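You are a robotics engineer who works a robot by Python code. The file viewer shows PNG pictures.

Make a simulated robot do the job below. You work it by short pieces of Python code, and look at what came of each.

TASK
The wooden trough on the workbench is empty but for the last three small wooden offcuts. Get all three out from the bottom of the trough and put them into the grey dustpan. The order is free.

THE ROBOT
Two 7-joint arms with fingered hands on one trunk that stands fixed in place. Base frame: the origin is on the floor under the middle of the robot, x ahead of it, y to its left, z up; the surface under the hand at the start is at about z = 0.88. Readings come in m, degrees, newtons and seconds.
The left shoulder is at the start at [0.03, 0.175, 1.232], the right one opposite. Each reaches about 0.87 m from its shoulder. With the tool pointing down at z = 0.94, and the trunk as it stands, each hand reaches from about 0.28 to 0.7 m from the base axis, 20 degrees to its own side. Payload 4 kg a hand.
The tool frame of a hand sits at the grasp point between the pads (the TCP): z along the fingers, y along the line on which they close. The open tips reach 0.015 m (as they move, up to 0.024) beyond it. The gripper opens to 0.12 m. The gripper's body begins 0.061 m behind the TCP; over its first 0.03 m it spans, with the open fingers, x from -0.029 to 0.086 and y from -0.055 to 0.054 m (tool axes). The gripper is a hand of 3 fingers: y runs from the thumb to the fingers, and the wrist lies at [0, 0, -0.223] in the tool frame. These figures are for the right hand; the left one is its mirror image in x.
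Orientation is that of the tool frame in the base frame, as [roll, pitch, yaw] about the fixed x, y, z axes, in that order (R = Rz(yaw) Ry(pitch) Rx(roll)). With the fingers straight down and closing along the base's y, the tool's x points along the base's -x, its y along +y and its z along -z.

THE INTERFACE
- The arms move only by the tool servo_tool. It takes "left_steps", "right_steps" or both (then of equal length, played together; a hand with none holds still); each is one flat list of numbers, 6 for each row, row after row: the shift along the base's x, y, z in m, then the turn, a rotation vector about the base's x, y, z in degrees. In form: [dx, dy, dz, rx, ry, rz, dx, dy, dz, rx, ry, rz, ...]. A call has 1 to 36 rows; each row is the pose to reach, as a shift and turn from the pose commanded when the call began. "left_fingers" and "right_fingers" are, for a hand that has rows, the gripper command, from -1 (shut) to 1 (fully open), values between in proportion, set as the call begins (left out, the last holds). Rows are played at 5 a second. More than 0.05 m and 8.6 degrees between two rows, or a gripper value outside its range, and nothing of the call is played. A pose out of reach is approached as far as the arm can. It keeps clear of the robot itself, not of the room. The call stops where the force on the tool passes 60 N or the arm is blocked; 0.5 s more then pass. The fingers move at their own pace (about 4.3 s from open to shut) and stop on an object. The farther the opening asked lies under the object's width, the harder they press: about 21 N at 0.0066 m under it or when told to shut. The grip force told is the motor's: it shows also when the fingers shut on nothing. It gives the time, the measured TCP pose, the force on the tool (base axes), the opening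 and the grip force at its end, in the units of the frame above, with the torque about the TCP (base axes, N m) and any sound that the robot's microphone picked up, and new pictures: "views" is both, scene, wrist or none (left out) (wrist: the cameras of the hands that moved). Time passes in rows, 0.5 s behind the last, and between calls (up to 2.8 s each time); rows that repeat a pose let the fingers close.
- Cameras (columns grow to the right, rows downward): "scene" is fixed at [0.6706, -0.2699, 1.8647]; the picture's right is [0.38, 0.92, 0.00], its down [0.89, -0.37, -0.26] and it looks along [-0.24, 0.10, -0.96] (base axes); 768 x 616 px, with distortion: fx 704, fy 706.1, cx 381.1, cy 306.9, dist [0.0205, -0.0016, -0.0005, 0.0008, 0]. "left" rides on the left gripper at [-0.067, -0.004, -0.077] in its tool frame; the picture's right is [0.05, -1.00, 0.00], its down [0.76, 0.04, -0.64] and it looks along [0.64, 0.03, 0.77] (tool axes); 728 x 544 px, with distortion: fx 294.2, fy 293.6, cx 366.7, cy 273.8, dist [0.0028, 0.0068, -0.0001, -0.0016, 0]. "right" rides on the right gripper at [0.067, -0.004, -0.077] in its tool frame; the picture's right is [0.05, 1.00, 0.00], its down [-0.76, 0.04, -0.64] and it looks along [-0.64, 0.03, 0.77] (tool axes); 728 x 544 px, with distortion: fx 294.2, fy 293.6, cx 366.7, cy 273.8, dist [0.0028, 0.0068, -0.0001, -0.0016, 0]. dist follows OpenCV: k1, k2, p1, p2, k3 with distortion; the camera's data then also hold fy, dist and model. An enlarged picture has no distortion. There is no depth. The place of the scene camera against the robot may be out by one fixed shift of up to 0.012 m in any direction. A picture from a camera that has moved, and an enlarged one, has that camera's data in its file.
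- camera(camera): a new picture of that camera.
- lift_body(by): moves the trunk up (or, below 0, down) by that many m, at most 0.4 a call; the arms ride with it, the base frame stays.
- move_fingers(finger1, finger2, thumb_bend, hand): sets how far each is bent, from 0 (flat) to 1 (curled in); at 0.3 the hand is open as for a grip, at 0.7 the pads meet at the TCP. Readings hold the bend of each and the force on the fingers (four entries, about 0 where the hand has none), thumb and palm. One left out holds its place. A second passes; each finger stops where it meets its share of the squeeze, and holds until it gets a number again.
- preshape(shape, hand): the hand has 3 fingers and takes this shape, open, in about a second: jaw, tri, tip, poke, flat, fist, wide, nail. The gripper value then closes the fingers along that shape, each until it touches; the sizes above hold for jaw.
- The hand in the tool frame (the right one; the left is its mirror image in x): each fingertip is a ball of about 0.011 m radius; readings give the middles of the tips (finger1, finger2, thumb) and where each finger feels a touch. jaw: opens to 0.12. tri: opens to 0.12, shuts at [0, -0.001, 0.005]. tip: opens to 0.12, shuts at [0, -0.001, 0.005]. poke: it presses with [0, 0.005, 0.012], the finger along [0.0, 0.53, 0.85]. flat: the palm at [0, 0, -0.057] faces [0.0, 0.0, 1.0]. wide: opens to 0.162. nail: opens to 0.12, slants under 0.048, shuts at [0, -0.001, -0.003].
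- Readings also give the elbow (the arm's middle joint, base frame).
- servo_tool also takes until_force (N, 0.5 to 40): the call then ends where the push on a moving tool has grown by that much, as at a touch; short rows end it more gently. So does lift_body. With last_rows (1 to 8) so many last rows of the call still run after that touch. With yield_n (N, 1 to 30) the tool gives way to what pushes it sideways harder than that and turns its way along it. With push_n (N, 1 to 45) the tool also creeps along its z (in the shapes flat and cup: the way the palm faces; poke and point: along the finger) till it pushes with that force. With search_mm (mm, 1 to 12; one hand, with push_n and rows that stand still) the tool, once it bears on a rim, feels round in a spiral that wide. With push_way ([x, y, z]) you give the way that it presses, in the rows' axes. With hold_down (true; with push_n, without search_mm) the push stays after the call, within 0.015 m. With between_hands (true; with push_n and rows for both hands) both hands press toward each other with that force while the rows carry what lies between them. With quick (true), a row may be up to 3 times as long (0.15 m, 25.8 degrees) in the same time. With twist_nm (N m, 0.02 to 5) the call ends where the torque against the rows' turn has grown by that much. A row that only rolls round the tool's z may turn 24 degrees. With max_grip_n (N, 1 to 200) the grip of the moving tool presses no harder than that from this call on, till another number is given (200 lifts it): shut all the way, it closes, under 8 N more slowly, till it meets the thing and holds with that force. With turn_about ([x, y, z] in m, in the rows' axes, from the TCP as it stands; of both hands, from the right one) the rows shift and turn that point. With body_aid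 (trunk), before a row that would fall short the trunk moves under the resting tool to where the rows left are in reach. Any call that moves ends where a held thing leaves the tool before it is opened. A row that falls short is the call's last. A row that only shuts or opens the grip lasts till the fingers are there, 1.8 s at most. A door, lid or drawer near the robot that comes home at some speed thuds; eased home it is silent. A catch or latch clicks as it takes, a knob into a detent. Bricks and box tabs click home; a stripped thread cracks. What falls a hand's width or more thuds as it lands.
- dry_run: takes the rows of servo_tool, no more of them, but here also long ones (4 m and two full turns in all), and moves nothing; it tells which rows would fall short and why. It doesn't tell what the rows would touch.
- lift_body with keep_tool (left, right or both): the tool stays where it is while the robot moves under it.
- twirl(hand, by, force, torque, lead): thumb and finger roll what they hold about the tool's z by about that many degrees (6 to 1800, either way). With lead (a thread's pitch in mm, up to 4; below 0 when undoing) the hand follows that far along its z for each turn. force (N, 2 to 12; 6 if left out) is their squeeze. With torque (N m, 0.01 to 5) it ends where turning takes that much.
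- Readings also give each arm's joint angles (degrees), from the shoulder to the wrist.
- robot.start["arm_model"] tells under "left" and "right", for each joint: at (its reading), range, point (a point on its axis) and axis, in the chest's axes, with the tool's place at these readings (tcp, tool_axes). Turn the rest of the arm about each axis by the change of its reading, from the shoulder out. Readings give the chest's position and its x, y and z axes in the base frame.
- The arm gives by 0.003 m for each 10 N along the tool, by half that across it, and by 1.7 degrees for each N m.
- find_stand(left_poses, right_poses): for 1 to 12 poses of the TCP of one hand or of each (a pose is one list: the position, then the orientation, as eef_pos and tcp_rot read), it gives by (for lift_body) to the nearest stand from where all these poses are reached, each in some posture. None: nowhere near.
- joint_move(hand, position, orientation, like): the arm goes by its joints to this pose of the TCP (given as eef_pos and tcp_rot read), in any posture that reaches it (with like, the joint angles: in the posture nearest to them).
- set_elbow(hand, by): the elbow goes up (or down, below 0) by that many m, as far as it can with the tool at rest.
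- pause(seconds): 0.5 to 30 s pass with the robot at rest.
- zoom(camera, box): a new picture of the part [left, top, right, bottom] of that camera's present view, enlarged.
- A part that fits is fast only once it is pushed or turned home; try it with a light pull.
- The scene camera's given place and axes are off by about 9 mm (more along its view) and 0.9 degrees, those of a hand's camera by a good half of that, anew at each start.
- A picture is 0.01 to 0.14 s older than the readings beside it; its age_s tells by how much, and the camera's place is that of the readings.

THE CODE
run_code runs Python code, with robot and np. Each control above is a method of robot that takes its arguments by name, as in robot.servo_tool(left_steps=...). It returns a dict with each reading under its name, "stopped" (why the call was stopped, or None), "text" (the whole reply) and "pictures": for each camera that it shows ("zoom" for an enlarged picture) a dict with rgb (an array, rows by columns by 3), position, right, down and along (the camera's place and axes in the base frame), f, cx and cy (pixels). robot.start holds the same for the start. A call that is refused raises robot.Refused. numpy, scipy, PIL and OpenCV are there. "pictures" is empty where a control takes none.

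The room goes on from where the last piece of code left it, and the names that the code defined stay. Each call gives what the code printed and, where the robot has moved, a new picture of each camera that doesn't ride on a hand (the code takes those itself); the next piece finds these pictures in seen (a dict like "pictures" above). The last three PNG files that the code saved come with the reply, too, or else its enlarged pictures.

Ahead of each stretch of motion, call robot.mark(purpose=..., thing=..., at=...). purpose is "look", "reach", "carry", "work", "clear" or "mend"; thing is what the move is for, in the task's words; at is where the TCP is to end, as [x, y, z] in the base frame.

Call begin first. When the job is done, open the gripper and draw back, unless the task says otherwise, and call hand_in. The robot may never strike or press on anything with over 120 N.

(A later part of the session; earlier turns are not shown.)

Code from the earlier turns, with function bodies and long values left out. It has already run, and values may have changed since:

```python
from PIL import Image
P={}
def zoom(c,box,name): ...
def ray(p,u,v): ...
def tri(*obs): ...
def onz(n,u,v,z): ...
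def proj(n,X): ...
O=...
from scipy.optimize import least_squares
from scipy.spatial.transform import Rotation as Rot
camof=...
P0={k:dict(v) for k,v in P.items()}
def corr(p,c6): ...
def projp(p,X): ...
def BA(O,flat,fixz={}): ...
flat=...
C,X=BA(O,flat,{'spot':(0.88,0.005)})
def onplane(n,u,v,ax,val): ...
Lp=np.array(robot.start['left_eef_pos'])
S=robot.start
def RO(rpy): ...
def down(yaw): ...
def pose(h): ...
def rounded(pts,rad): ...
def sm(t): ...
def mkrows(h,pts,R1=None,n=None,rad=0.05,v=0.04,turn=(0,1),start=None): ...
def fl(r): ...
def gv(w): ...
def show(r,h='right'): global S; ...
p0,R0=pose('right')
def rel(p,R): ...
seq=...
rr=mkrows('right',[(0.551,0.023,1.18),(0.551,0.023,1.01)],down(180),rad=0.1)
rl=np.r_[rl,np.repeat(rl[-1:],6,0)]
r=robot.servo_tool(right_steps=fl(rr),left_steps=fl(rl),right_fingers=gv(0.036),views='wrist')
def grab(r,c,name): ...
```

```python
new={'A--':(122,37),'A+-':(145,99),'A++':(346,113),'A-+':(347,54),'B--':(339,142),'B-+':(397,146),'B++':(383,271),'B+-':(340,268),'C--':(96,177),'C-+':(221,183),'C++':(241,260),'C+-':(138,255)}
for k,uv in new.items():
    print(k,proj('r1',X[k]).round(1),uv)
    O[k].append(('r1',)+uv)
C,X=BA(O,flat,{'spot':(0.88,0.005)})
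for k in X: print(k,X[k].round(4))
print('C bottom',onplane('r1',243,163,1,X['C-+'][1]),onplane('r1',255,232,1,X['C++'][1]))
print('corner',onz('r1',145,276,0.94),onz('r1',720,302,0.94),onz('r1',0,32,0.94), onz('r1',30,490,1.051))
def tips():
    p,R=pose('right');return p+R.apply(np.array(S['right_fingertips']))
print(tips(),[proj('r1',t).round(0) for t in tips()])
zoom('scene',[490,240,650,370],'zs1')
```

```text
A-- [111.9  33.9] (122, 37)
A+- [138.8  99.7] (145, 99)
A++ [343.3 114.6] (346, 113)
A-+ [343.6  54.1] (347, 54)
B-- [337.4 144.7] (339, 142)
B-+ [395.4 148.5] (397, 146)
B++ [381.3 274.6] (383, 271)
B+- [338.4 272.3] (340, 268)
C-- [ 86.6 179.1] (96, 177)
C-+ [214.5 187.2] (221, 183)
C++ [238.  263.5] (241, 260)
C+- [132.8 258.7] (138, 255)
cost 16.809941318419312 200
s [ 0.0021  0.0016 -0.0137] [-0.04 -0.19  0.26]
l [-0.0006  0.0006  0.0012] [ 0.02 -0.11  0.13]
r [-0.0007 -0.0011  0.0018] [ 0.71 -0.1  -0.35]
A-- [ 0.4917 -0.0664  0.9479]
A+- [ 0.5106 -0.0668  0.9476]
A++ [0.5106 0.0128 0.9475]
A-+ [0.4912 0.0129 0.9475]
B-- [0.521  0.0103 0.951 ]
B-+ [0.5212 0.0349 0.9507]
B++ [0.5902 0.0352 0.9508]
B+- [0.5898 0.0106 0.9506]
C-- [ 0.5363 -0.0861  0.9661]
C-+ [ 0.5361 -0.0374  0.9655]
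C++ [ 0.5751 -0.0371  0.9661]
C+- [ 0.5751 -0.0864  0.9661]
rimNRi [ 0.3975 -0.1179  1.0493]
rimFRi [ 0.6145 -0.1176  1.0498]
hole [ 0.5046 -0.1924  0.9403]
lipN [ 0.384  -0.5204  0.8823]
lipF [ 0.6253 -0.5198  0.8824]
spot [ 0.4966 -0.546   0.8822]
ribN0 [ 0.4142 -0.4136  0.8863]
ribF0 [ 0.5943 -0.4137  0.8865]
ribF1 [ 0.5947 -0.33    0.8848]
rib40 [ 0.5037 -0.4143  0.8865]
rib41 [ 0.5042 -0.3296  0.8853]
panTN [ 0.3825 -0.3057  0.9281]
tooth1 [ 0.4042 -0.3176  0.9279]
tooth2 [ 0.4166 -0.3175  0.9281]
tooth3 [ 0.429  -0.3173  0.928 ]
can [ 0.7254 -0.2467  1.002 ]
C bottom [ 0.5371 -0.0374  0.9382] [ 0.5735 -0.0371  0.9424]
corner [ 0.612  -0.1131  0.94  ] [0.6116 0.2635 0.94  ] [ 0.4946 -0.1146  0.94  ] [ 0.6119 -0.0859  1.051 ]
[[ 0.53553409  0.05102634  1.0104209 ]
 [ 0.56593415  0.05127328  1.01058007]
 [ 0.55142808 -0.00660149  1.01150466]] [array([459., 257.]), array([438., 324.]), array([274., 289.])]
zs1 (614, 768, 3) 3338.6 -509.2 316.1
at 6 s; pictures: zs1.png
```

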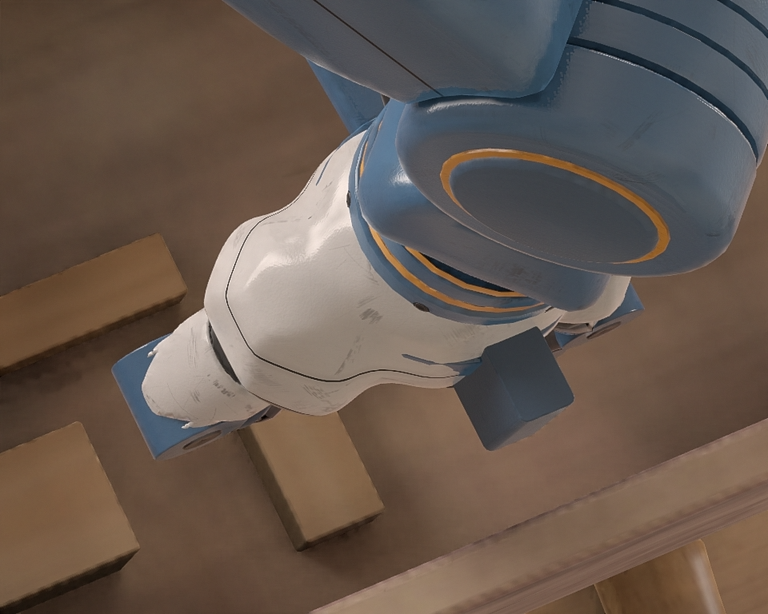

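```python
def intool(n,u,v,xt):
    p,R=pose('right');o,d=ray(P[n],u,v);o=R.inv().apply(o-p);d=R.inv().apply(d)
    return (o+d*(xt-o[0])/d[0]).round(4)
for xt in (0.012,0.015):
    print('thumb knuckle',[intool('r1',u,v,xt) for u,v in [(135,318),(61,345),(199,300),(150,282),(110,368)]])
    print('finger knuckle',[intool('r1',u,v,xt+0.015) for u,v in [(634,291),(705,325),(574,275),(610,262),(660,345)]])
    print('finger dip',[intool('r1',u,v,xt+0.015) for u,v in [(527,239),(569,250),(489,230)]])
print('thumb tip',intool('r1',283,290,0),'nail',intool('r1',291,251,0.004),'f1',intool('r1',471,261,0.015),intool('r1',449,227,0.019),'f2',intool('r1',449,328,-0.015))
z=zoom('right',[40,200,400,470],'zr1')
```

```text
thumb knuckle [array([ 0.012 , -0.0532, -0.0294]), array([ 0.012 , -0.0629, -0.0373]), array([ 0.012 , -0.0418, -0.0228]), array([ 0.012 , -0.0568, -0.017 ]), array([ 0.012 , -0.0501, -0.0423])]
finger knuckle [array([ 0.027,  0.056, -0.029]), array([ 0.027 ,  0.0629, -0.038 ]), array([ 0.027 ,  0.0456, -0.0245]), array([ 0.027 ,  0.0576, -0.0186]), array([ 0.027 ,  0.0502, -0.0433])]
finger dip [array([ 0.027 ,  0.0411, -0.01  ]), array([ 0.027 ,  0.05  , -0.0142]), array([ 0.027 ,  0.0322, -0.0063])]
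thumb knuckle [array([ 0.015 , -0.0504, -0.032 ]), array([ 0.015 , -0.0596, -0.0395]), array([ 0.015 , -0.0396, -0.0257]), array([ 0.015 , -0.0538, -0.0202]), array([ 0.015 , -0.0475, -0.0441])]
finger knuckle [array([ 0.03  ,  0.0514, -0.0326]), array([ 0.03  ,  0.0579, -0.0409]), array([ 0.03  ,  0.0419, -0.0284]), array([ 0.03 ,  0.053, -0.023]), array([ 0.03  ,  0.0461, -0.0457])]
finger dip [array([ 0.03  ,  0.0377, -0.015 ]), array([ 0.03  ,  0.0459, -0.019 ]), array([ 0.03  ,  0.0295, -0.0116])]
thumb tip [ 0.     -0.0265 -0.0048] nail [ 0.004  -0.0268  0.0116] f1 [ 0.015   0.0312 -0.0043] [0.019  0.0263 0.0084] f2 [-0.015   0.0316 -0.0049]
zr1 (543, 728, 3) 591.2 652.4 148.5
at 6 s; pictures: zr1.png
```

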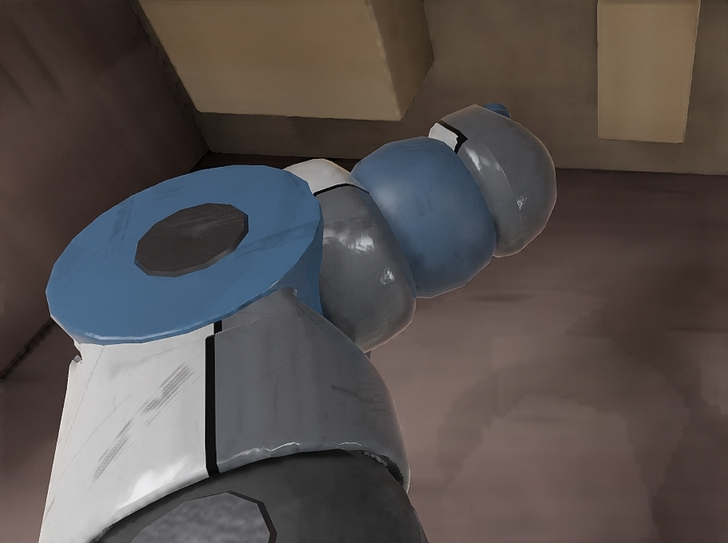

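```python
z=zoom('right',[230,200,510,380],'zr2')
z=zoom('right',[80,20,420,290],'zr3')
for n in ('zr2','zr3'): P0[n]=P[n];camof[n]='r'
```

```text
zr2 (543, 728, 3) 765.7 354.6 229.1
zr3 (543, 728, 3) 593.5 595.5 510.0
at 6 s; pictures: zr2.png, zr3.png
```

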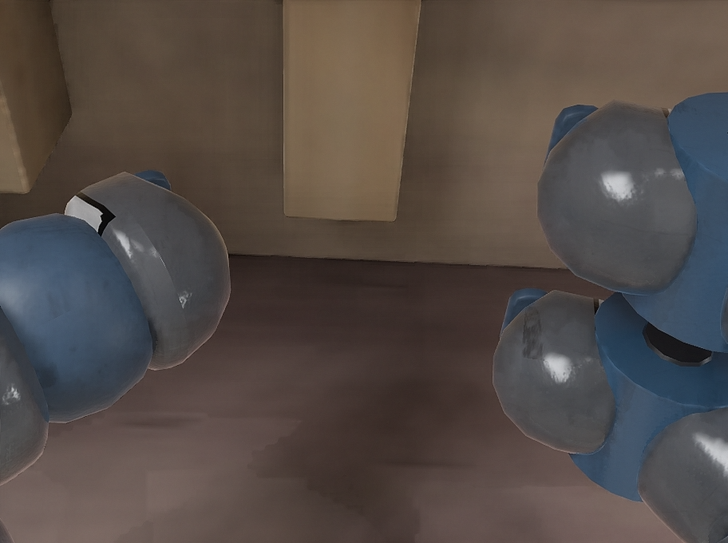

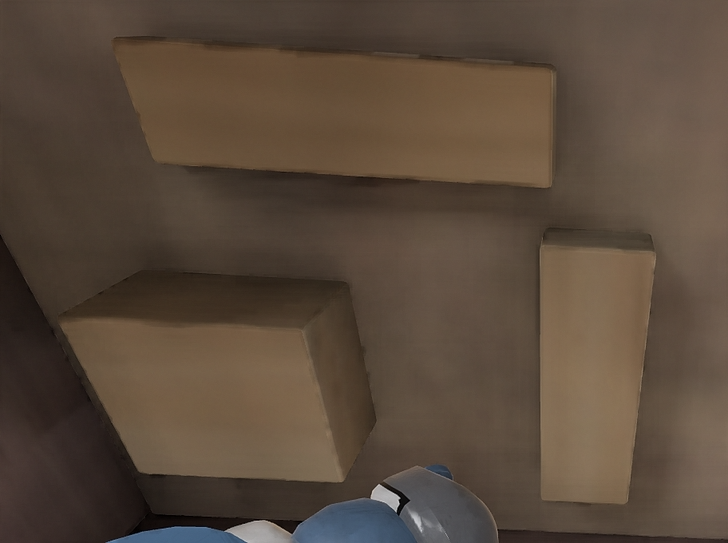

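```python
T=tips()
edges=[(T[0],[(538,195),(548,157),(575,125),(615,101),(549,244),(576,276),(616,291)]),(T[1],[(493,368),(502,333),(525,307),(556,290),(503,409),(530,437),(570,453)]),(T[2],[(231,275),(216,229),(186,199),(217,328),(186,360)])]
new={'A--':(113,39),'A+-':(157,162),'A++':(552,187),'A-+':(554,69),'B--':(540,245),'B-+':(657,252),'B++':(628,504),'B+-':(541,500),'C--':(59,319),'C-+':(303,329),'C++':(343,482),'C+-':(139,473)}
for k,uv in new.items():
    O[k]=[o for o in O[k] if o[0]!='r1']+[('zr3',)+uv]
O['Cb-+']=[('zl',325,247),('zr',320,309),('zr3',347,282)]
O['Cb++']=[('zl',351,69),('zr3',377,422)]
O['Cb--']=[('zs',106,428),('zr3',143,270)]
O['Bb--']=[('zs',435,227),('zr3',546,228),('zr',399,293)]
flat2=flat+[['Cb-+','Cb++','Cb--','Bb--']]
def BA2(O,flat,fixz):
    keys=list(O);X0=np.array([tri(*O[k])[0] for k in keys])
    def cams(v):
        C={c:v[6*i:6*i+6] for i,c in enumerate('slr')}
        Q={n:corr(P0[n],C[camof[n]]+(v[18:24] if n in('right','zr','zrpan') else 0)) for n in camof}
        return C,Q
    def res(v):
        C,Q=cams(v);X=dict(zip(keys,v[24:].reshape(-1,3)));r=[]
        for k in keys:
            for n,u,w in O[k]:
                f0=704 if camof[n]=='s' else 294
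                r+=list((projp(Q[n],X[k])-[u,w])/(0.6*P0[n]['f']/f0))
        r+=list(C['s'][:3]/0.008)+list(C['s'][3:]/np.radians(.55))+list(v[18:21]/0.001)+list(v[21:24]/np.radians(.2))
        for c in 'lr': r+=list(C[c][:3]/0.003)+list(C[c][3:]/np.radians(.33))
        for g in flat:
            z=np.array([X[k][2] for k in g]);r+=list((z-z.mean())/0.0007)
        for k,(z,s) in fixz.items(): r.append((X[k][2]-z)/s)
        for c,e in edges:
            for uv in e:
                o,d=ray(Q['zr2'],*uv);r.append((np.linalg.norm(np.cross(c-o,d))-0.011)/0.0012)
        return np.array(r)
    s=least_squares(res,np.r_[np.zeros(24),X0.ravel()],x_scale=0.01)
    C,Q=cams(s.x);P.update(Q)
    print('cost',s.cost,len(s.fun),s.fun[-19:].round(1), s.x[18:21].round(4),np.degrees(s.x[21:24]).round(2))
    for c in C: print(c,C[c][:3].round(4),np.degrees(C[c][3:]).round(2))
    return C,dict(zip(keys,s.x[24:].reshape(-1,3)))
C,X=BA2(O,flat2,{'spot':(0.88,0.005)})
for k in X: print(k,X[k].round(4))
print('corner',onz('r1',145,276,0.937),onz('r1',720,302,0.937),onz('r1',0,32,0.937), onz('r1',30,490,1.05))
for xt in (0.012,0.014):
    print('thumb knuckle',[intool('r1',u,v,xt) for u,v in [(135,318),(61,345),(199,300),(150,282),(110,368)]])
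    print('finger knuckle',[intool('r1',u,v,xt+0.015) for u,v in [(634,291),(705,325),(574,275),(610,262),(660,345)]])
```

```text
cost 19.437171534735448 249 [-0.4 -0.4 -0.4  0.1 -0.2  0.1  0.  -0.1 -0.2 -0.2  0.3  0.1  0.1  0.3
 -0.2  0.   0.5 -0.1  0.1] [-0.0001 -0.0001  0.0005] [ 0.12  0.01 -0.12]
s [-0.0009  0.0036 -0.0125] [-0.05 -0.24  0.29]
l [ 0.0032 -0.0007  0.0023] [ 0.11 -0.09  0.2 ]
r [-0.0047 -0.0027  0.0027] [ 0.54 -0.14 -0.26]
A-- [ 0.4915 -0.0708  0.9452]
A+- [ 0.5109 -0.071   0.945 ]
A++ [0.5109 0.0084 0.9452]
A-+ [0.4914 0.0085 0.9451]
B-- [0.5213 0.0062 0.9487]
B-+ [0.5215 0.0309 0.9484]
B++ [0.5906 0.031  0.9486]
B+- [0.5903 0.0063 0.9489]
C-- [ 0.5367 -0.0903  0.9641]
C-+ [ 0.5364 -0.0417  0.9635]
C++ [ 0.5754 -0.0414  0.9639]
C+- [ 0.5754 -0.0907  0.9641]
rimNRi [ 0.3975 -0.122   1.0469]
rimFRi [ 0.6147 -0.1218  1.0474]
hole [ 0.5047 -0.1967  0.938 ]
lipN [ 0.3841 -0.5247  0.8807]
lipF [ 0.6254 -0.5242  0.8808]
spot [ 0.4967 -0.5504  0.8806]
ribN0 [ 0.4143 -0.418   0.8845]
ribF0 [ 0.5945 -0.4182  0.8847]
ribF1 [ 0.5949 -0.3344  0.8828]
rib40 [ 0.5038 -0.4188  0.8847]
rib41 [ 0.5043 -0.3341  0.8834]
panTN [ 0.3826 -0.3101  0.9263]
tooth1 [ 0.4043 -0.3219  0.9261]
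tooth2 [ 0.4167 -0.3219  0.9263]
tooth3 [ 0.4291 -0.3217  0.9262]
can [ 0.7256 -0.251   1.    ]
Cb-+ [ 0.5369 -0.0422  0.9342]
Cb++ [ 0.5757 -0.0415  0.9349]
Cb-- [ 0.5366 -0.0906  0.9345]
Bb-- [0.5215 0.0065 0.9348]
corner [ 0.6132 -0.1188  0.937 ] [0.6136 0.2625 0.937 ] [ 0.4945 -0.1197  0.937 ] [ 0.6097 -0.0887  1.05  ]
thumb knuckle [array([ 0.012 , -0.0576, -0.0275]), array([ 0.012 , -0.0675, -0.0354]), array([ 0.012 , -0.0461, -0.0208]), array([ 0.012 , -0.0613, -0.015 ]), array([ 0.012 , -0.0546, -0.0404])]
finger knuckle [array([ 0.027 ,  0.0522, -0.0272]), array([ 0.027 ,  0.0592, -0.0362]), array([ 0.027 ,  0.0418, -0.0226]), array([ 0.027 ,  0.0538, -0.0168]), array([ 0.027 ,  0.0465, -0.0415])]
thumb knuckle [array([ 0.014 , -0.0558, -0.0292]), array([ 0.014 , -0.0653, -0.0368]), array([ 0.014 , -0.0447, -0.0228]), array([ 0.014 , -0.0593, -0.0171]), array([ 0.014 , -0.0528, -0.0417])]
finger knuckle [array([ 0.029 ,  0.0492, -0.0296]), array([ 0.029 ,  0.0559, -0.0381]), array([ 0.029 ,  0.0393, -0.0252]), array([ 0.029 ,  0.0507, -0.0197]), array([ 0.029 ,  0.0438, -0.0431])]
at 6 s; pictures: none, as the robot has not moved
```

```python
rr=mkrows('right',[(0.5535,0.0240,0.9465)],None,v=0.012)
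r=robot.servo_tool(right_steps=fl(rr),until_force=4,views='wrist')
show(r);grab(r,'right','r2');print(r['text'])
```

```text
t 8.6 stopped None
  eef_pos [0.5538, 0.0257, 0.9483]
  tcp_rot [-180.0, 0.2, 179.9]
  ft_force [0.1, -0.6, 0.0]
  opening 0.0357
  finger_force 0.0
  bend [0.63, 0.63, 0.51]
  finger forces [0.0, 0.0, 0.0, 0.0, 0.0, 0.1]
  fingertips [[0.0151, 0.0278, -0.0028], [-0.0153, 0.0281, -0.0028], [-0.0009, -0.0298, -0.0038]]
  joint angles [-14.5, 71.7, 9.1, 68.1, -36.7, 53.4, -46.5]
t: 8.6
left_eef_pos: [0.4907, 0.2915, 1.1684]
left_tcp_rot: [-179.7, 0.1, -129.9]
left_ft_force: [0.4, -0.3, 0.5]
left_wrist_torque: [-0.01, 0.0, 0.02]
left_opening: 0.1201
left_finger_force: 0.1
left_shape: jaw
left_bend: [0.3, 0.3, 0.3]
left_finger forces: [0.0, 0.1, 0.0, 0.0, 0.0, 0.0]
left_fingertips: [[-0.0148, 0.0716, 0.0056], [0.0156, 0.0714, 0.0043], [-0.0006, -0.0717, 0.0022]]
left_joint angles: [-4.3, 25.9, -19.7, 90.1, -11.3, 61.1, 131.8]
left_elbow: [0.2052, 0.273, 1.4997]
right_eef_pos: [0.5538, 0.0257, 0.9483]
right_tcp_rot: [-180.0, 0.2, 179.9]
right_ft_force: [0.1, -0.6, 0.0]
right_wrist_torque: [0.02, -0.01, 0.02]
right_opening: 0.0357
right_finger_force: 0.0
right_shape: nail
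right_bend: [0.63, 0.63, 0.51]
right_finger forces: [0.0, 0.0, 0.0, 0.0, 0.0, 0.1]
right_fingertips: [[0.0151, 0.0278, -0.0028], [-0.0153, 0.0281, -0.0028], [-0.0009, -0.0298, -0.0038]]
right_joint angles: [-14.5, 71.7, 9.1, 68.1, -36.7, 53.4, -46.5]
right_elbow: [0.3443, -0.1192, 1.3308]
right joints allow a turn about the tool's z of: [270.0, -140.0]
trunk travel left (down, up): [-0.294, 0.246]
chest position: [0.0011, -0.0214, 1.235]
chest axes: [[1.0, 0.0, -0.001], [0.0, 0.9998, 0.0173], [0.001, -0.0173, 0.9998]]
at 9 s; pictures: scene, r2.png
```

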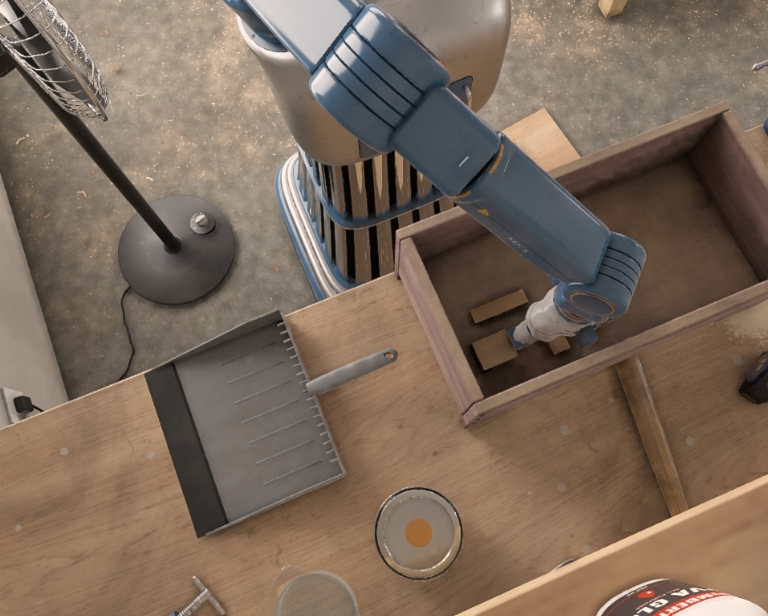

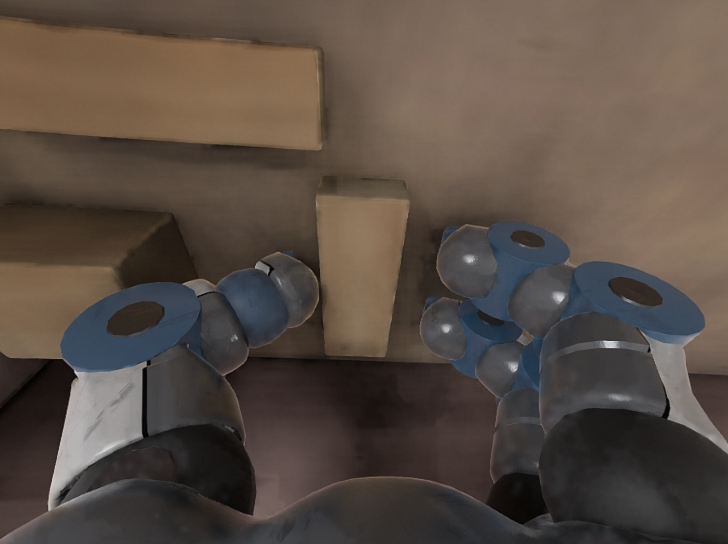

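```python
for k,uv in {'B--':(316,195),'B-+':(410,200),'B++':(386,357),'B+-':(325,355),'A++':(321,150),'C-+':(115,266)}.items(): print(k,proj('r2',X[k]).round(1),uv)
rows=[[0,0,-0.001*(i+1),0,0,0] for i in range(10)]
r=robot.servo_tool(right_steps=fl(rows),until_force=2,views='wrist')
show(r);grab(r,'right','r3')
```

```text
B-- [316.1 199.3] (316, 195)
B-+ [410.5 204.3] (410, 200)
B++ [385.5 358.4] (386, 357)
B+- [325.4 356.2] (325, 355)
A++ [324.7 154. ] (321, 150)
C-+ [115.7 271.6] (115, 266)
t 10.3 stopped stopped in row 6 (right hand): the force on the tool changed by as much as was asked; the commanded pose now lies on the row's line, as far along as the tool got
  eef_pos [0.5539, 0.0239, 0.9441]
  tcp_rot [-180.0, 0.3, 179.9]
  ft_force [-0.4, 0.0, 1.3]
  opening 0.0358
  finger_force 0.0
  bend [0.63, 0.63, 0.51]
  finger forces [0.0, 0.0, 0.0, 0.0, 1.2, 0.0]
  fingertips [[0.0151, 0.0278, -0.0028], [-0.0153, 0.0281, -0.0028], [-0.0002, -0.0304, -0.0052]]
  joint angles [-14.4, 72.0, 9.0, 68.0, -36.8, 53.2, -46.5]
at 10 s; pictures: scene, r3.png
```

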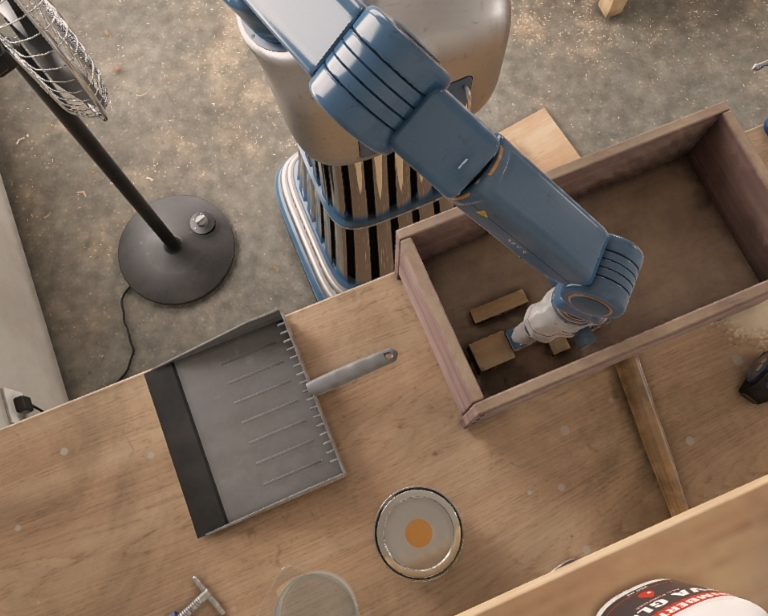

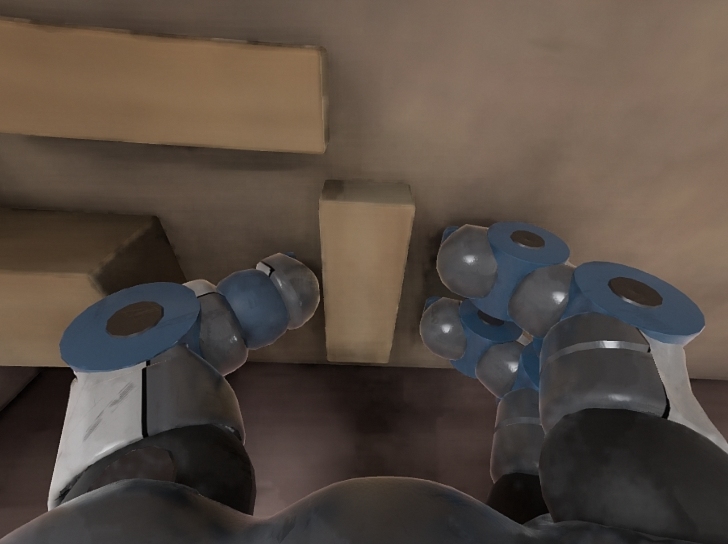

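```python
print('\n'.join(l for l in r['text'].split('\n') if not l.startswith('left')))
print(onz('r3',89,275,0.9638),onz('r3',157,217,0.9346),onz('r3',319,200,0.9487),onz('r3',415,205,0.9487))
```

```text
t: 10.3
right_eef_pos: [0.5539, 0.0239, 0.9441]
right_tcp_rot: [-180.0, 0.3, 179.9]
right_ft_force: [-0.4, 0.0, 1.3]
right_wrist_torque: [-0.02, 0.0, -0.01]
right_opening: 0.0358
right_finger_force: 0.0
right_shape: nail
right_bend: [0.63, 0.63, 0.51]
right_finger forces: [0.0, 0.0, 0.0, 0.0, 1.2, 0.0]
right_fingertips: [[0.0151, 0.0278, -0.0028], [-0.0153, 0.0281, -0.0028], [-0.0002, -0.0304, -0.0052]]
right_touch: [-, -, [0.0029, -0.028, 0.0089]]
right_joint angles: [-14.4, 72.0, 9.0, 68.0, -36.8, 53.2, -46.5]
right_elbow: [0.3465, -0.1154, 1.326]
right joints allow a turn about the tool's z of: [270.0, -130.0]
trunk travel left (down, up): [-0.294, 0.246]
chest position: [0.0007, -0.0216, 1.2351]
chest axes: [[1.0, 0.0, -0.0007], [0.0, 0.9998, 0.0175], [0.0007, -0.0175, 0.9998]]
stopped in row 6 (right hand): the force on the tool changed by as much as was asked; the commanded pose now lies on the row's line, as far along as the tool got
[ 0.5366 -0.0469  0.9638] [ 0.5372 -0.0473  0.9346] [0.5215 0.006  0.9487] [0.5215 0.0303 0.9487]
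at 10 s; pictures: none, as the robot has not moved
```

```python
r=robot.servo_tool(right_steps=[0.0]*6,right_fingers=-1,max_grip_n=5,push_n=3,views='wrist')
show(r);print(r.get('right_touch'));grab(r,'right','r4')
```

```text
t 12.0 stopped None
  eef_pos [0.554, 0.0259, 0.9426]
  tcp_rot [179.9, 0.3, 179.9]
  ft_force [-0.7, -0.3, 2.3]
  opening 0.0218
  finger_force 4.8
  bend [0.74, 0.74, 0.57]
  finger forces [2.6, 2.7, 0.0, 0.0, 6.1, 0.1]
  fingertips [[0.0145, 0.0209, -0.0035], [-0.0149, 0.0208, -0.0028], [0.0003, -0.0223, -0.0045]]
  joint angles [-14.3, 72.2, 9.0, 67.8, -36.8, 53.1, -46.6]
[[0.0153, 0.0124, -0.0028], [-0.0156, 0.0118, -0.0028], [0.0011, -0.0132, -0.0028]]
at 12 s; pictures: scene, r4.png
```

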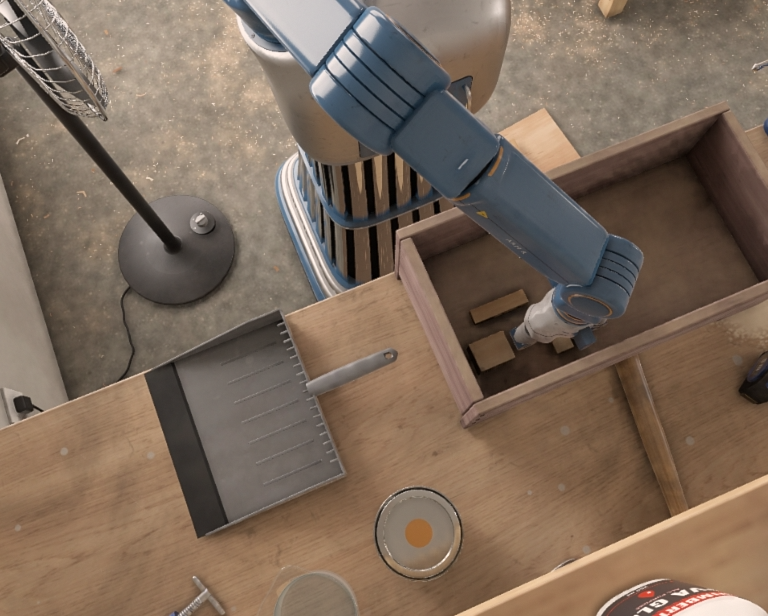

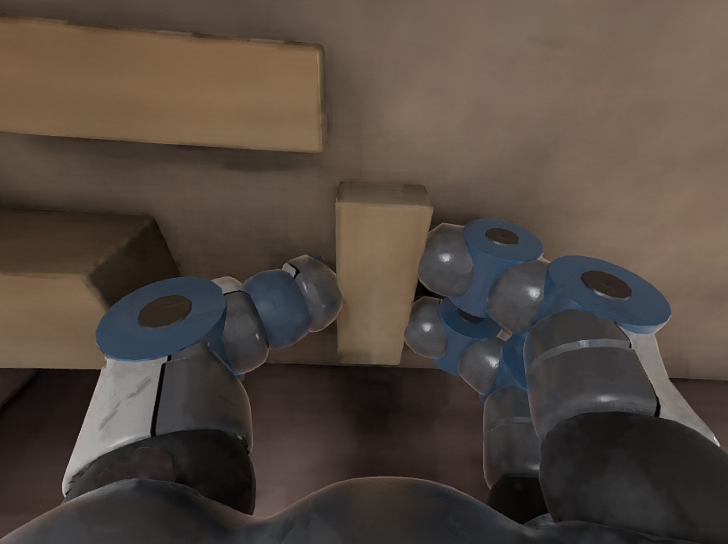

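```python
robot.mark(purpose='carry',thing='first wooden offcut',at=[0.572,-0.398,0.892])
rr=mkrows('right',[(0.554,0.0259,1.115),(0.572,-0.398,1.10),(0.572,-0.398,0.899)],None,rad=[0.07,0.12],v=0.045)
print(len(rr),rr[:4,2])
r=robot.servo_tool(right_steps=fl(rr),views='wrist')
show(r);print(r.get('right_touch'));grab(r,'right','r5')
```

```text
25 [0.00339665 0.01321436 0.02889477 0.04987954]
t 18.0 stopped None
  eef_pos [0.5746, -0.3993, 0.8986]
  tcp_rot [-179.7, 0.2, 179.9]
  ft_force [-0.1, 0.3, 0.3]
  opening 0.0203
  finger_force 4.9
  bend [0.73, 0.74, 0.58]
  finger forces [2.4, 3.0, 0.1, 0.1, 5.1, 0.0]
  fingertips [[0.0145, 0.0209, -0.0035], [-0.0147, 0.0205, -0.0046], [-0.0001, -0.0219, -0.0045]]
  joint angles [25.8, 63.9, 6.5, 61.0, -33.2, 51.1, -93.1]
[[0.015, 0.0121, -0.003], [-0.015, 0.0125, -0.0036], [-0.0002, -0.0123, -0.0035]]
at 18 s; pictures: scene, r5.png
```

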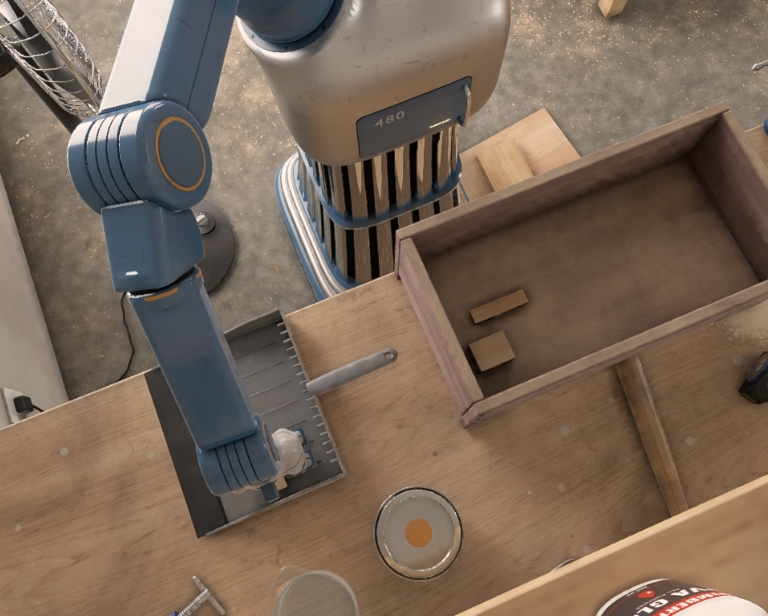

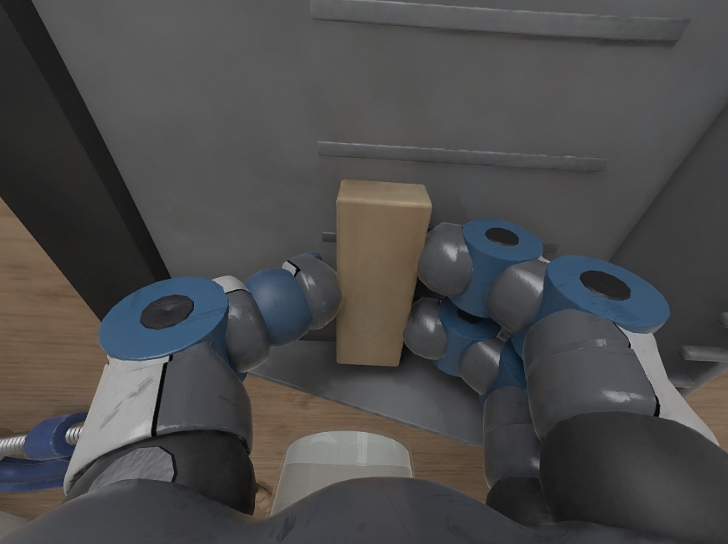

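```python
rows=[[0,0,-0.0012*(i+1),0,0,0] for i in range(12)]
r=robot.servo_tool(right_steps=fl(rows),until_force=2,views='wrist')
show(r);print(r.get('right_touch'));grab(r,'right','r6')
def zoomc(c,box,name):
    z=zoom(c,box,name);P0[name]=z;camof[name]=c[0];P[name]=corr(z,C[c[0]])
zoomc('scene',[450,270,590,382],'zs2')
```

```text
t 19.8 stopped stopped in row 7 (right hand): the force on the tool changed by as much as was asked; the commanded pose now lies on the row's line, as far along as the tool got
  eef_pos [0.5722, -0.3989, 0.8925]
  tcp_rot [-179.8, 0.1, 179.9]
  ft_force [-0.6, 0.5, 0.2]
  opening 0.0205
  finger_force 5.5
  bend [0.73, 0.74, 0.58]
  finger forces [2.9, 3.0, 0.1, 0.0, 5.9, 0.0]
  fingertips [[0.0145, 0.0209, -0.0035], [-0.0157, 0.0208, -0.0028], [-0.0001, -0.0213, -0.006]]
  joint angles [26.0, 64.7, 6.4, 60.5, -33.3, 50.9, -93.3]
[[0.0151, 0.0137, -0.0028], [-0.0155, 0.0119, -0.0042], [0.0002, -0.0128, -0.0037]]
zs2 (614, 768, 3) 3873.8 -378.8 202.4
at 20 s; pictures: scene, r6.png, zs2.png
```

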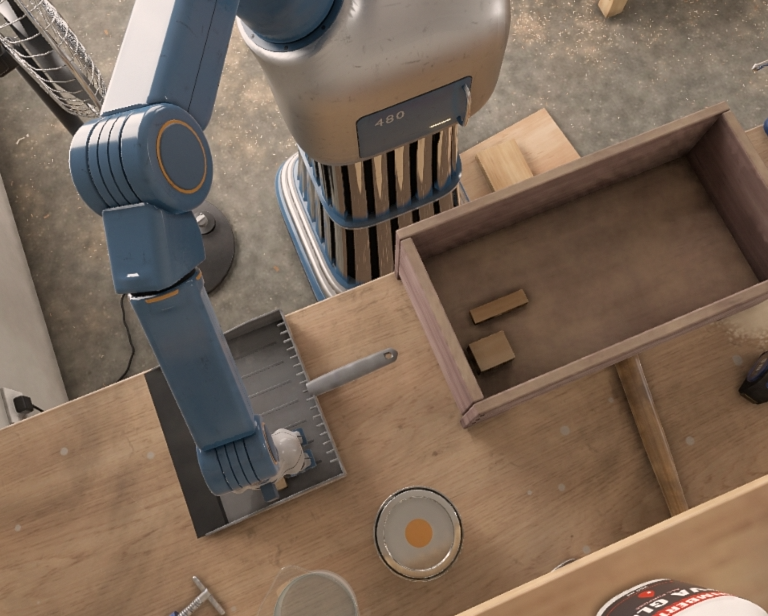

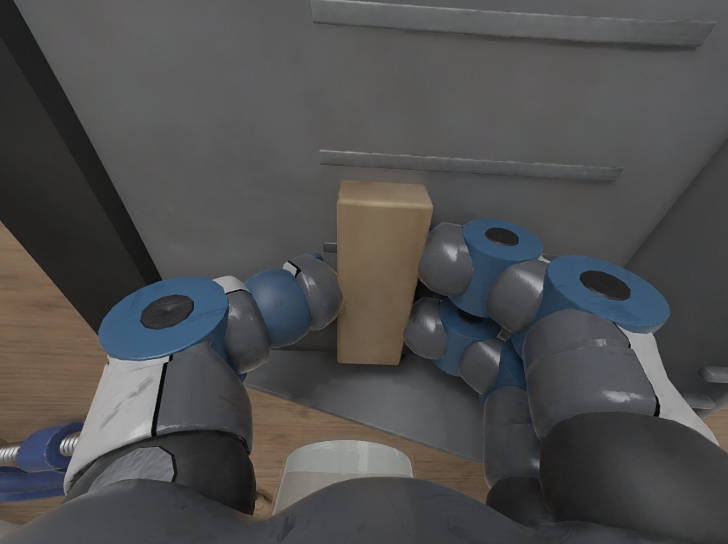

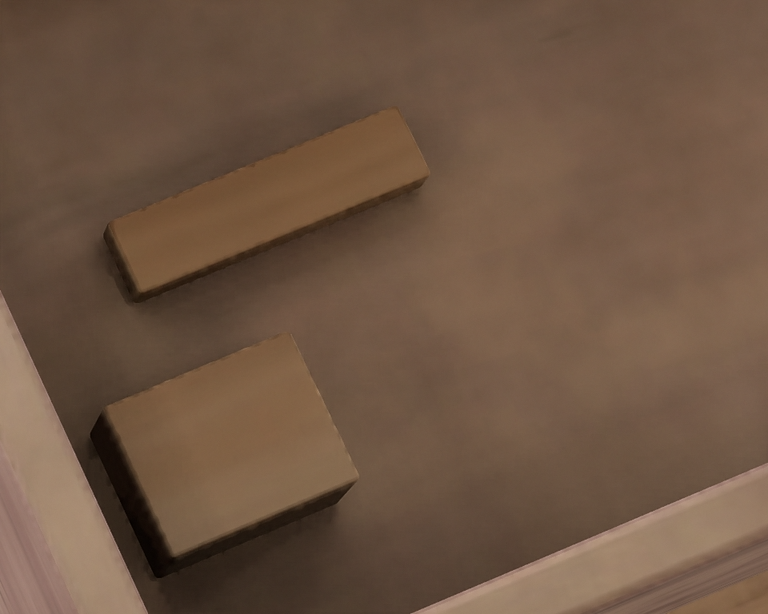

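```python
Cc=[onz('zs2',*uv,0.9638) for uv in [(106,407),(291,333),(358,477),(172,557)]];print(Cc)
robot.mark(purpose='clear',thing='first wooden offcut',at=[0.572,-0.399,0.893])
r=robot.servo_tool(right_steps=[0.0]*6,right_fingers=gv(0.032))
show(r)
assert r['right_opening']>0.028 and r['right_finger_force']<1.5
robot.mark(purpose='reach',thing='second wooden offcut',at=[0.502,-0.012,0.943])
p,_=pose('right')
rr=mkrows('right',[(p[0],p[1],1.10),(0.502,-0.012,1.115),(0.502,-0.012,0.985)],down(90),rad=[0.12,0.06],v=0.048,turn=(0.12,0.85))
print(len(rr));d=robot.dry_run(right_steps=fl(rr))['text'];print(d)
assert d.startswith('every')
r=robot.servo_tool(right_steps=fl(rr),views='wrist')
show(r);grab(r,'right','r7')
```

```text
[array([ 0.5364, -0.0942,  0.9638]), array([ 0.5369, -0.0454,  0.9638]), array([ 0.5752, -0.0457,  0.9638]), array([ 0.5757, -0.0948,  0.9638])]
t 21.2 stopped None
  eef_pos [0.5722, -0.399, 0.8926]
  tcp_rot [-179.7, 0.1, 180.0]
  ft_force [-0.1, 0.3, 0.8]
  opening 0.0328
  finger_force 0.0
  bend [0.64, 0.65, 0.51]
  finger forces [0.0, 0.1, 0.1, 0.0, 0.7, 0.1]
  fingertips [[0.0148, 0.0272, -0.0028], [-0.0153, 0.026, -0.003], [-0.0008, -0.0298, -0.0056]]
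  joint angles [26.0, 64.6, 6.4, 60.5, -33.3, 50.9, -93.3]
23
every row is in reach
right fingertips at the last pose, as now bent (base frame): [[0.529, 0.003, 0.989], [0.528, -0.027, 0.989], [0.472, -0.012, 0.991]]
t 26.7 stopped None
  eef_pos [0.5015, -0.01, 0.9856]
  tcp_rot [180.0, -0.3, 90.3]
  ft_force [0.7, -0.3, 0.4]
  opening 0.0326
  finger_force 0.1
  bend [0.65, 0.65, 0.52]
  finger forces [0.0, 0.0, 0.0, 0.1, 0.0, 0.1]
  fingertips [[0.0151, 0.027, -0.0045], [-0.0143, 0.0262, -0.0042], [-0.0004, -0.0276, -0.0046]]
  joint angles [-25.2, 57.7, -8.9, 89.5, -18.2, 41.6, 34.2]
at 27 s; pictures: scene, r7.png
```

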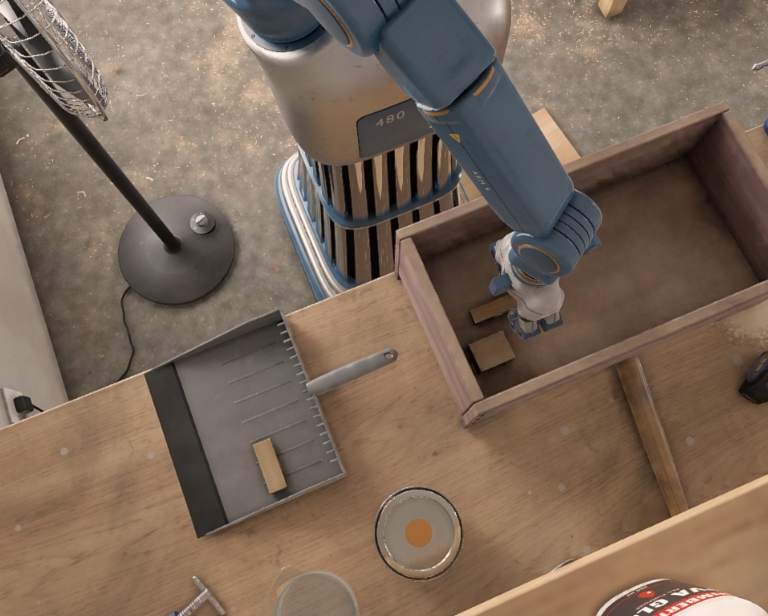

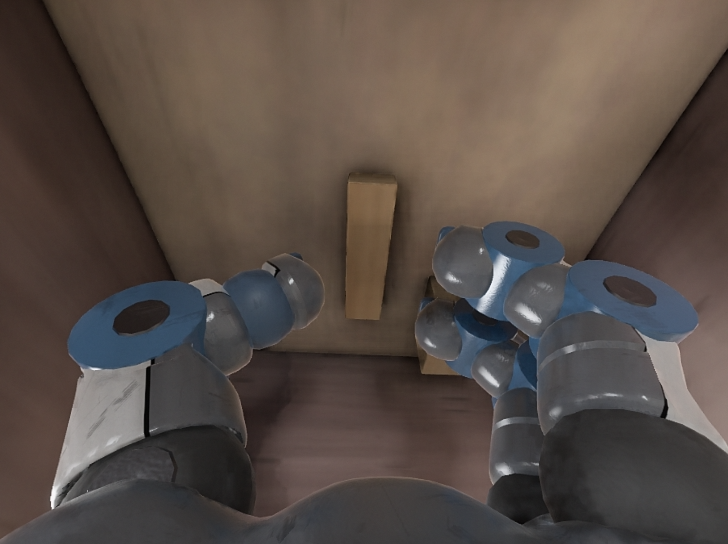

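```python
print([onz('r7',*uv,0.9451) for uv in [(347,180),(397,184),(380,320),(346,318)]])
print('C',onz('r7',421,373,0.9638),onz('r7',428,277,0.9346))
print('far wall',onz('r7',727,48,0.9346),onz('r7',588,255,0.9346),'right wall',onz('r7',340,353,0.9346),'near',onz('r7',57,0,0.9346))
print(tips())
print([onz('scene',*uv,0.899) for uv in [(254,443),(270,437),(287,487),(271,493)]])
```

```text
[array([0.4884, 0.0101, 0.9451]), array([0.5084, 0.0098, 0.9451]), array([ 0.5089, -0.0712,  0.9451]), array([ 0.4894, -0.0708,  0.9451])]
C [ 0.5342 -0.0942  0.9638] [ 0.5336 -0.0461  0.9346]
far wall [0.6127 0.0576 0.9346] [ 0.6135 -0.0262  0.9346] right wall [ 0.4854 -0.1188  0.9346] near [0.3987 0.0561 0.9346]
[[ 0.52842069  0.0052174   0.990179  ]
 [ 0.52777463 -0.02418442  0.98972507]
 [ 0.4739026  -0.01056859  0.99019784]]
[array([ 0.5386, -0.4098,  0.899 ]), array([ 0.5394, -0.3868,  0.899 ]), array([ 0.6103, -0.3885,  0.899 ]), array([ 0.6093, -0.411 ,  0.899 ])]
at 27 s; pictures: none, as the robot has not moved
```

```python
def touchdown(xy,zslow,zend,step=0.0012,v=0.01):
    rr=mkrows('right',[(xy[0],xy[1],zslow)],None,v=v)
    n=int(round((zslow-zend)/step))
    return np.r_[rr,[rr[-1]+[0,0,-step*(i+1),0,0,0] for i in range(n)]]
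r=robot.servo_tool(right_steps=fl(touchdown((0.4995,-0.0125),0.948,0.937)),until_force=2.5,views='wrist')
show(r);print(r.get('right_touch'));grab(r,'right','r8')
```

```text
t 29.9 stopped stopped in row 11 (right hand): the force on the tool changed by as much as was asked; the commanded pose now lies on the row's line, as far along as the tool got
  eef_pos [0.499, -0.0146, 0.9444]
  tcp_rot [180.0, -0.3, 90.3]
  ft_force [0.4, 0.8, 0.3]
  opening 0.0326
  finger_force 0.1
  bend [0.65, 0.65, 0.52]
  finger forces [0.0, 0.0, 0.0, 0.1, 0.5, 0.0]
  fingertips [[0.0151, 0.027, -0.0045], [-0.0143, 0.0262, -0.0042], [-0.0004, -0.0276, -0.0046]]
  joint angles [-24.0, 62.2, -9.7, 89.5, -18.6, 36.9, 34.3]
[None, None, [-0.0074, -0.0265, 0.0088]]
at 30 s; pictures: scene, r8.png
```

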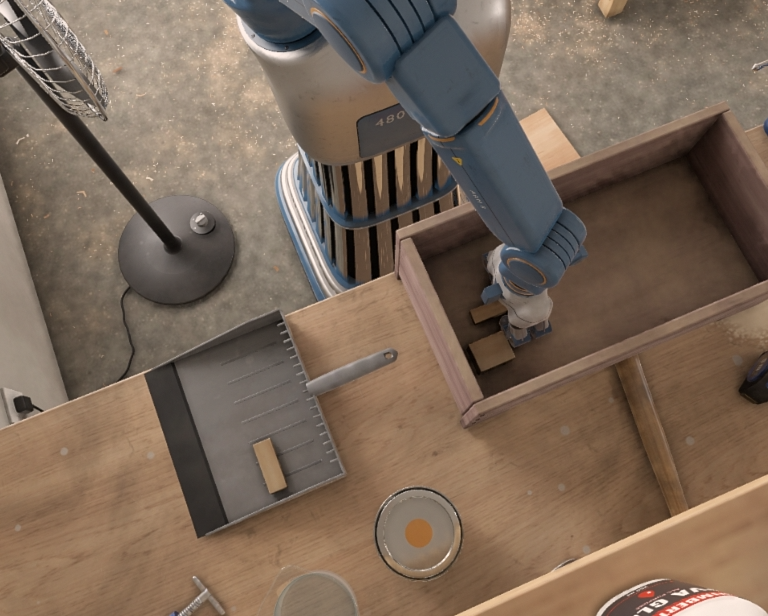

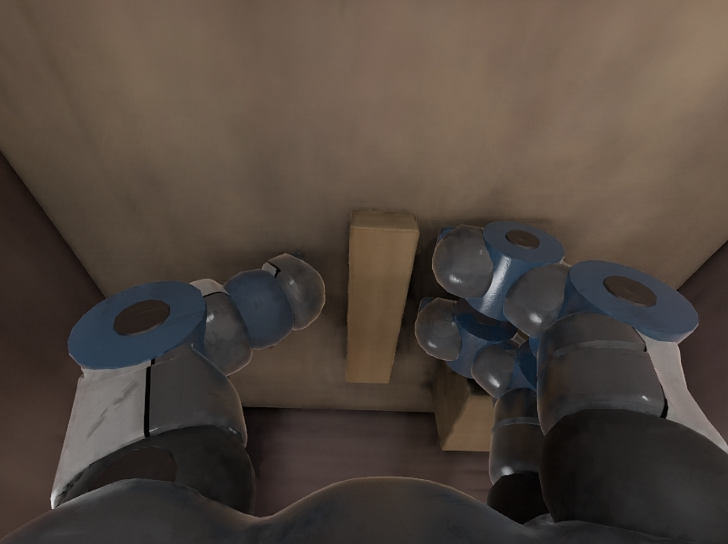

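```python
r=robot.servo_tool(right_steps=[0,0,-0.001,0,0,0],push_n=3)
show(r);print(r.get('right_touch'))
r=robot.servo_tool(right_steps=[0.0]*6,right_fingers=-1,max_grip_n=5,push_n=3,views='wrist')
show(r);print(r.get('right_touch'));grab(r,'right','r9')
```

```text
t 30.3 stopped None
  eef_pos [0.4995, -0.0135, 0.9442]
  tcp_rot [180.0, -0.3, 90.3]
  ft_force [-0.5, -0.8, 1.7]
  opening 0.0332
  finger_force 0.0
  bend [0.65, 0.65, 0.52]
  finger forces [0.1, 0.1, 0.0, 0.1, 2.7, 0.0]
  fingertips [[0.0151, 0.027, -0.0045], [-0.0143, 0.0262, -0.0042], [-0.0004, -0.0276, -0.0046]]
  joint angles [-24.0, 62.3, -9.7, 89.2, -18.5, 37.0, 34.2]
[None, None, [-0.0048, -0.0248, 0.0094]]
t 31.7 stopped None
  eef_pos [0.4993, -0.0145, 0.9424]
  tcp_rot [180.0, -0.3, 90.3]
  ft_force [-0.7, -0.6, 3.3]
  opening 0.0182
  finger_force 5.2
  bend [0.75, 0.75, 0.58]
  finger forces [1.9, 1.6, 0.0, 0.0, 5.9, 0.1]
  fingertips [[0.0154, 0.0196, -0.003], [-0.0149, 0.0187, -0.0041], [-0.0005, -0.0204, -0.0058]]
  joint angles [-23.9, 62.4, -9.7, 89.2, -18.5, 36.9, 34.2]
[[0.0154, 0.0097, -0.0033], [-0.0152, 0.0095, -0.0046], [-0.0023, -0.0134, 0.0009]]
at 32 s; pictures: scene, r9.png
```

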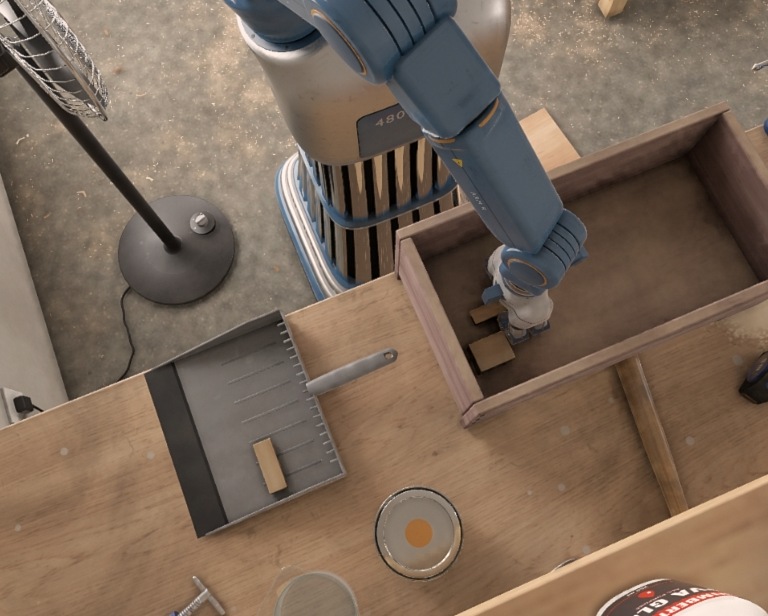

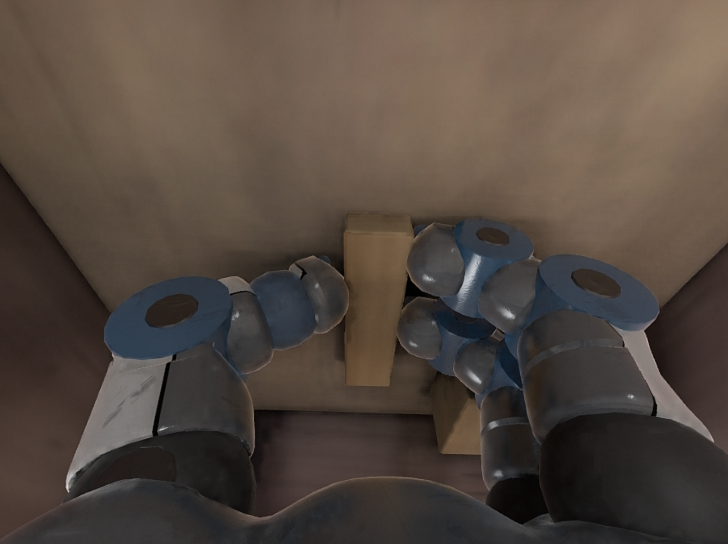

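```python
robot.mark(purpose='carry',thing='second wooden offcut',at=[0.462,-0.366,0.892])
rows=[[0,0,z,0,0,0] for z in (0.004,0.012,0.020,0.028,0.036,0.044)]
r=robot.servo_tool(right_steps=fl(rows),views='wrist')
show(r);print(r.get('right_touch'));grab(r,'right','r10')
```

```text
t 33.3 stopped None
  eef_pos [0.4987, -0.0146, 0.9862]
  tcp_rot [179.8, -0.4, 90.3]
  ft_force [1.0, -0.3, 0.4]
  opening 0.0168
  finger_force 4.7
  bend [0.75, 0.75, 0.59]
  finger forces [1.8, 1.7, 0.0, 0.0, 3.7, 0.0]
  fingertips [[0.0154, 0.0196, -0.003], [-0.0149, 0.0187, -0.0041], [-0.0005, -0.0198, -0.0054]]
  joint angles [-25.4, 57.0, -9.3, 90.8, -18.0, 41.0, 34.0]
[[0.0144, 0.0097, -0.003], [-0.0152, 0.0096, -0.0035], [0.0004, -0.0099, -0.0035]]
at 33 s; pictures: scene, r10.png
```

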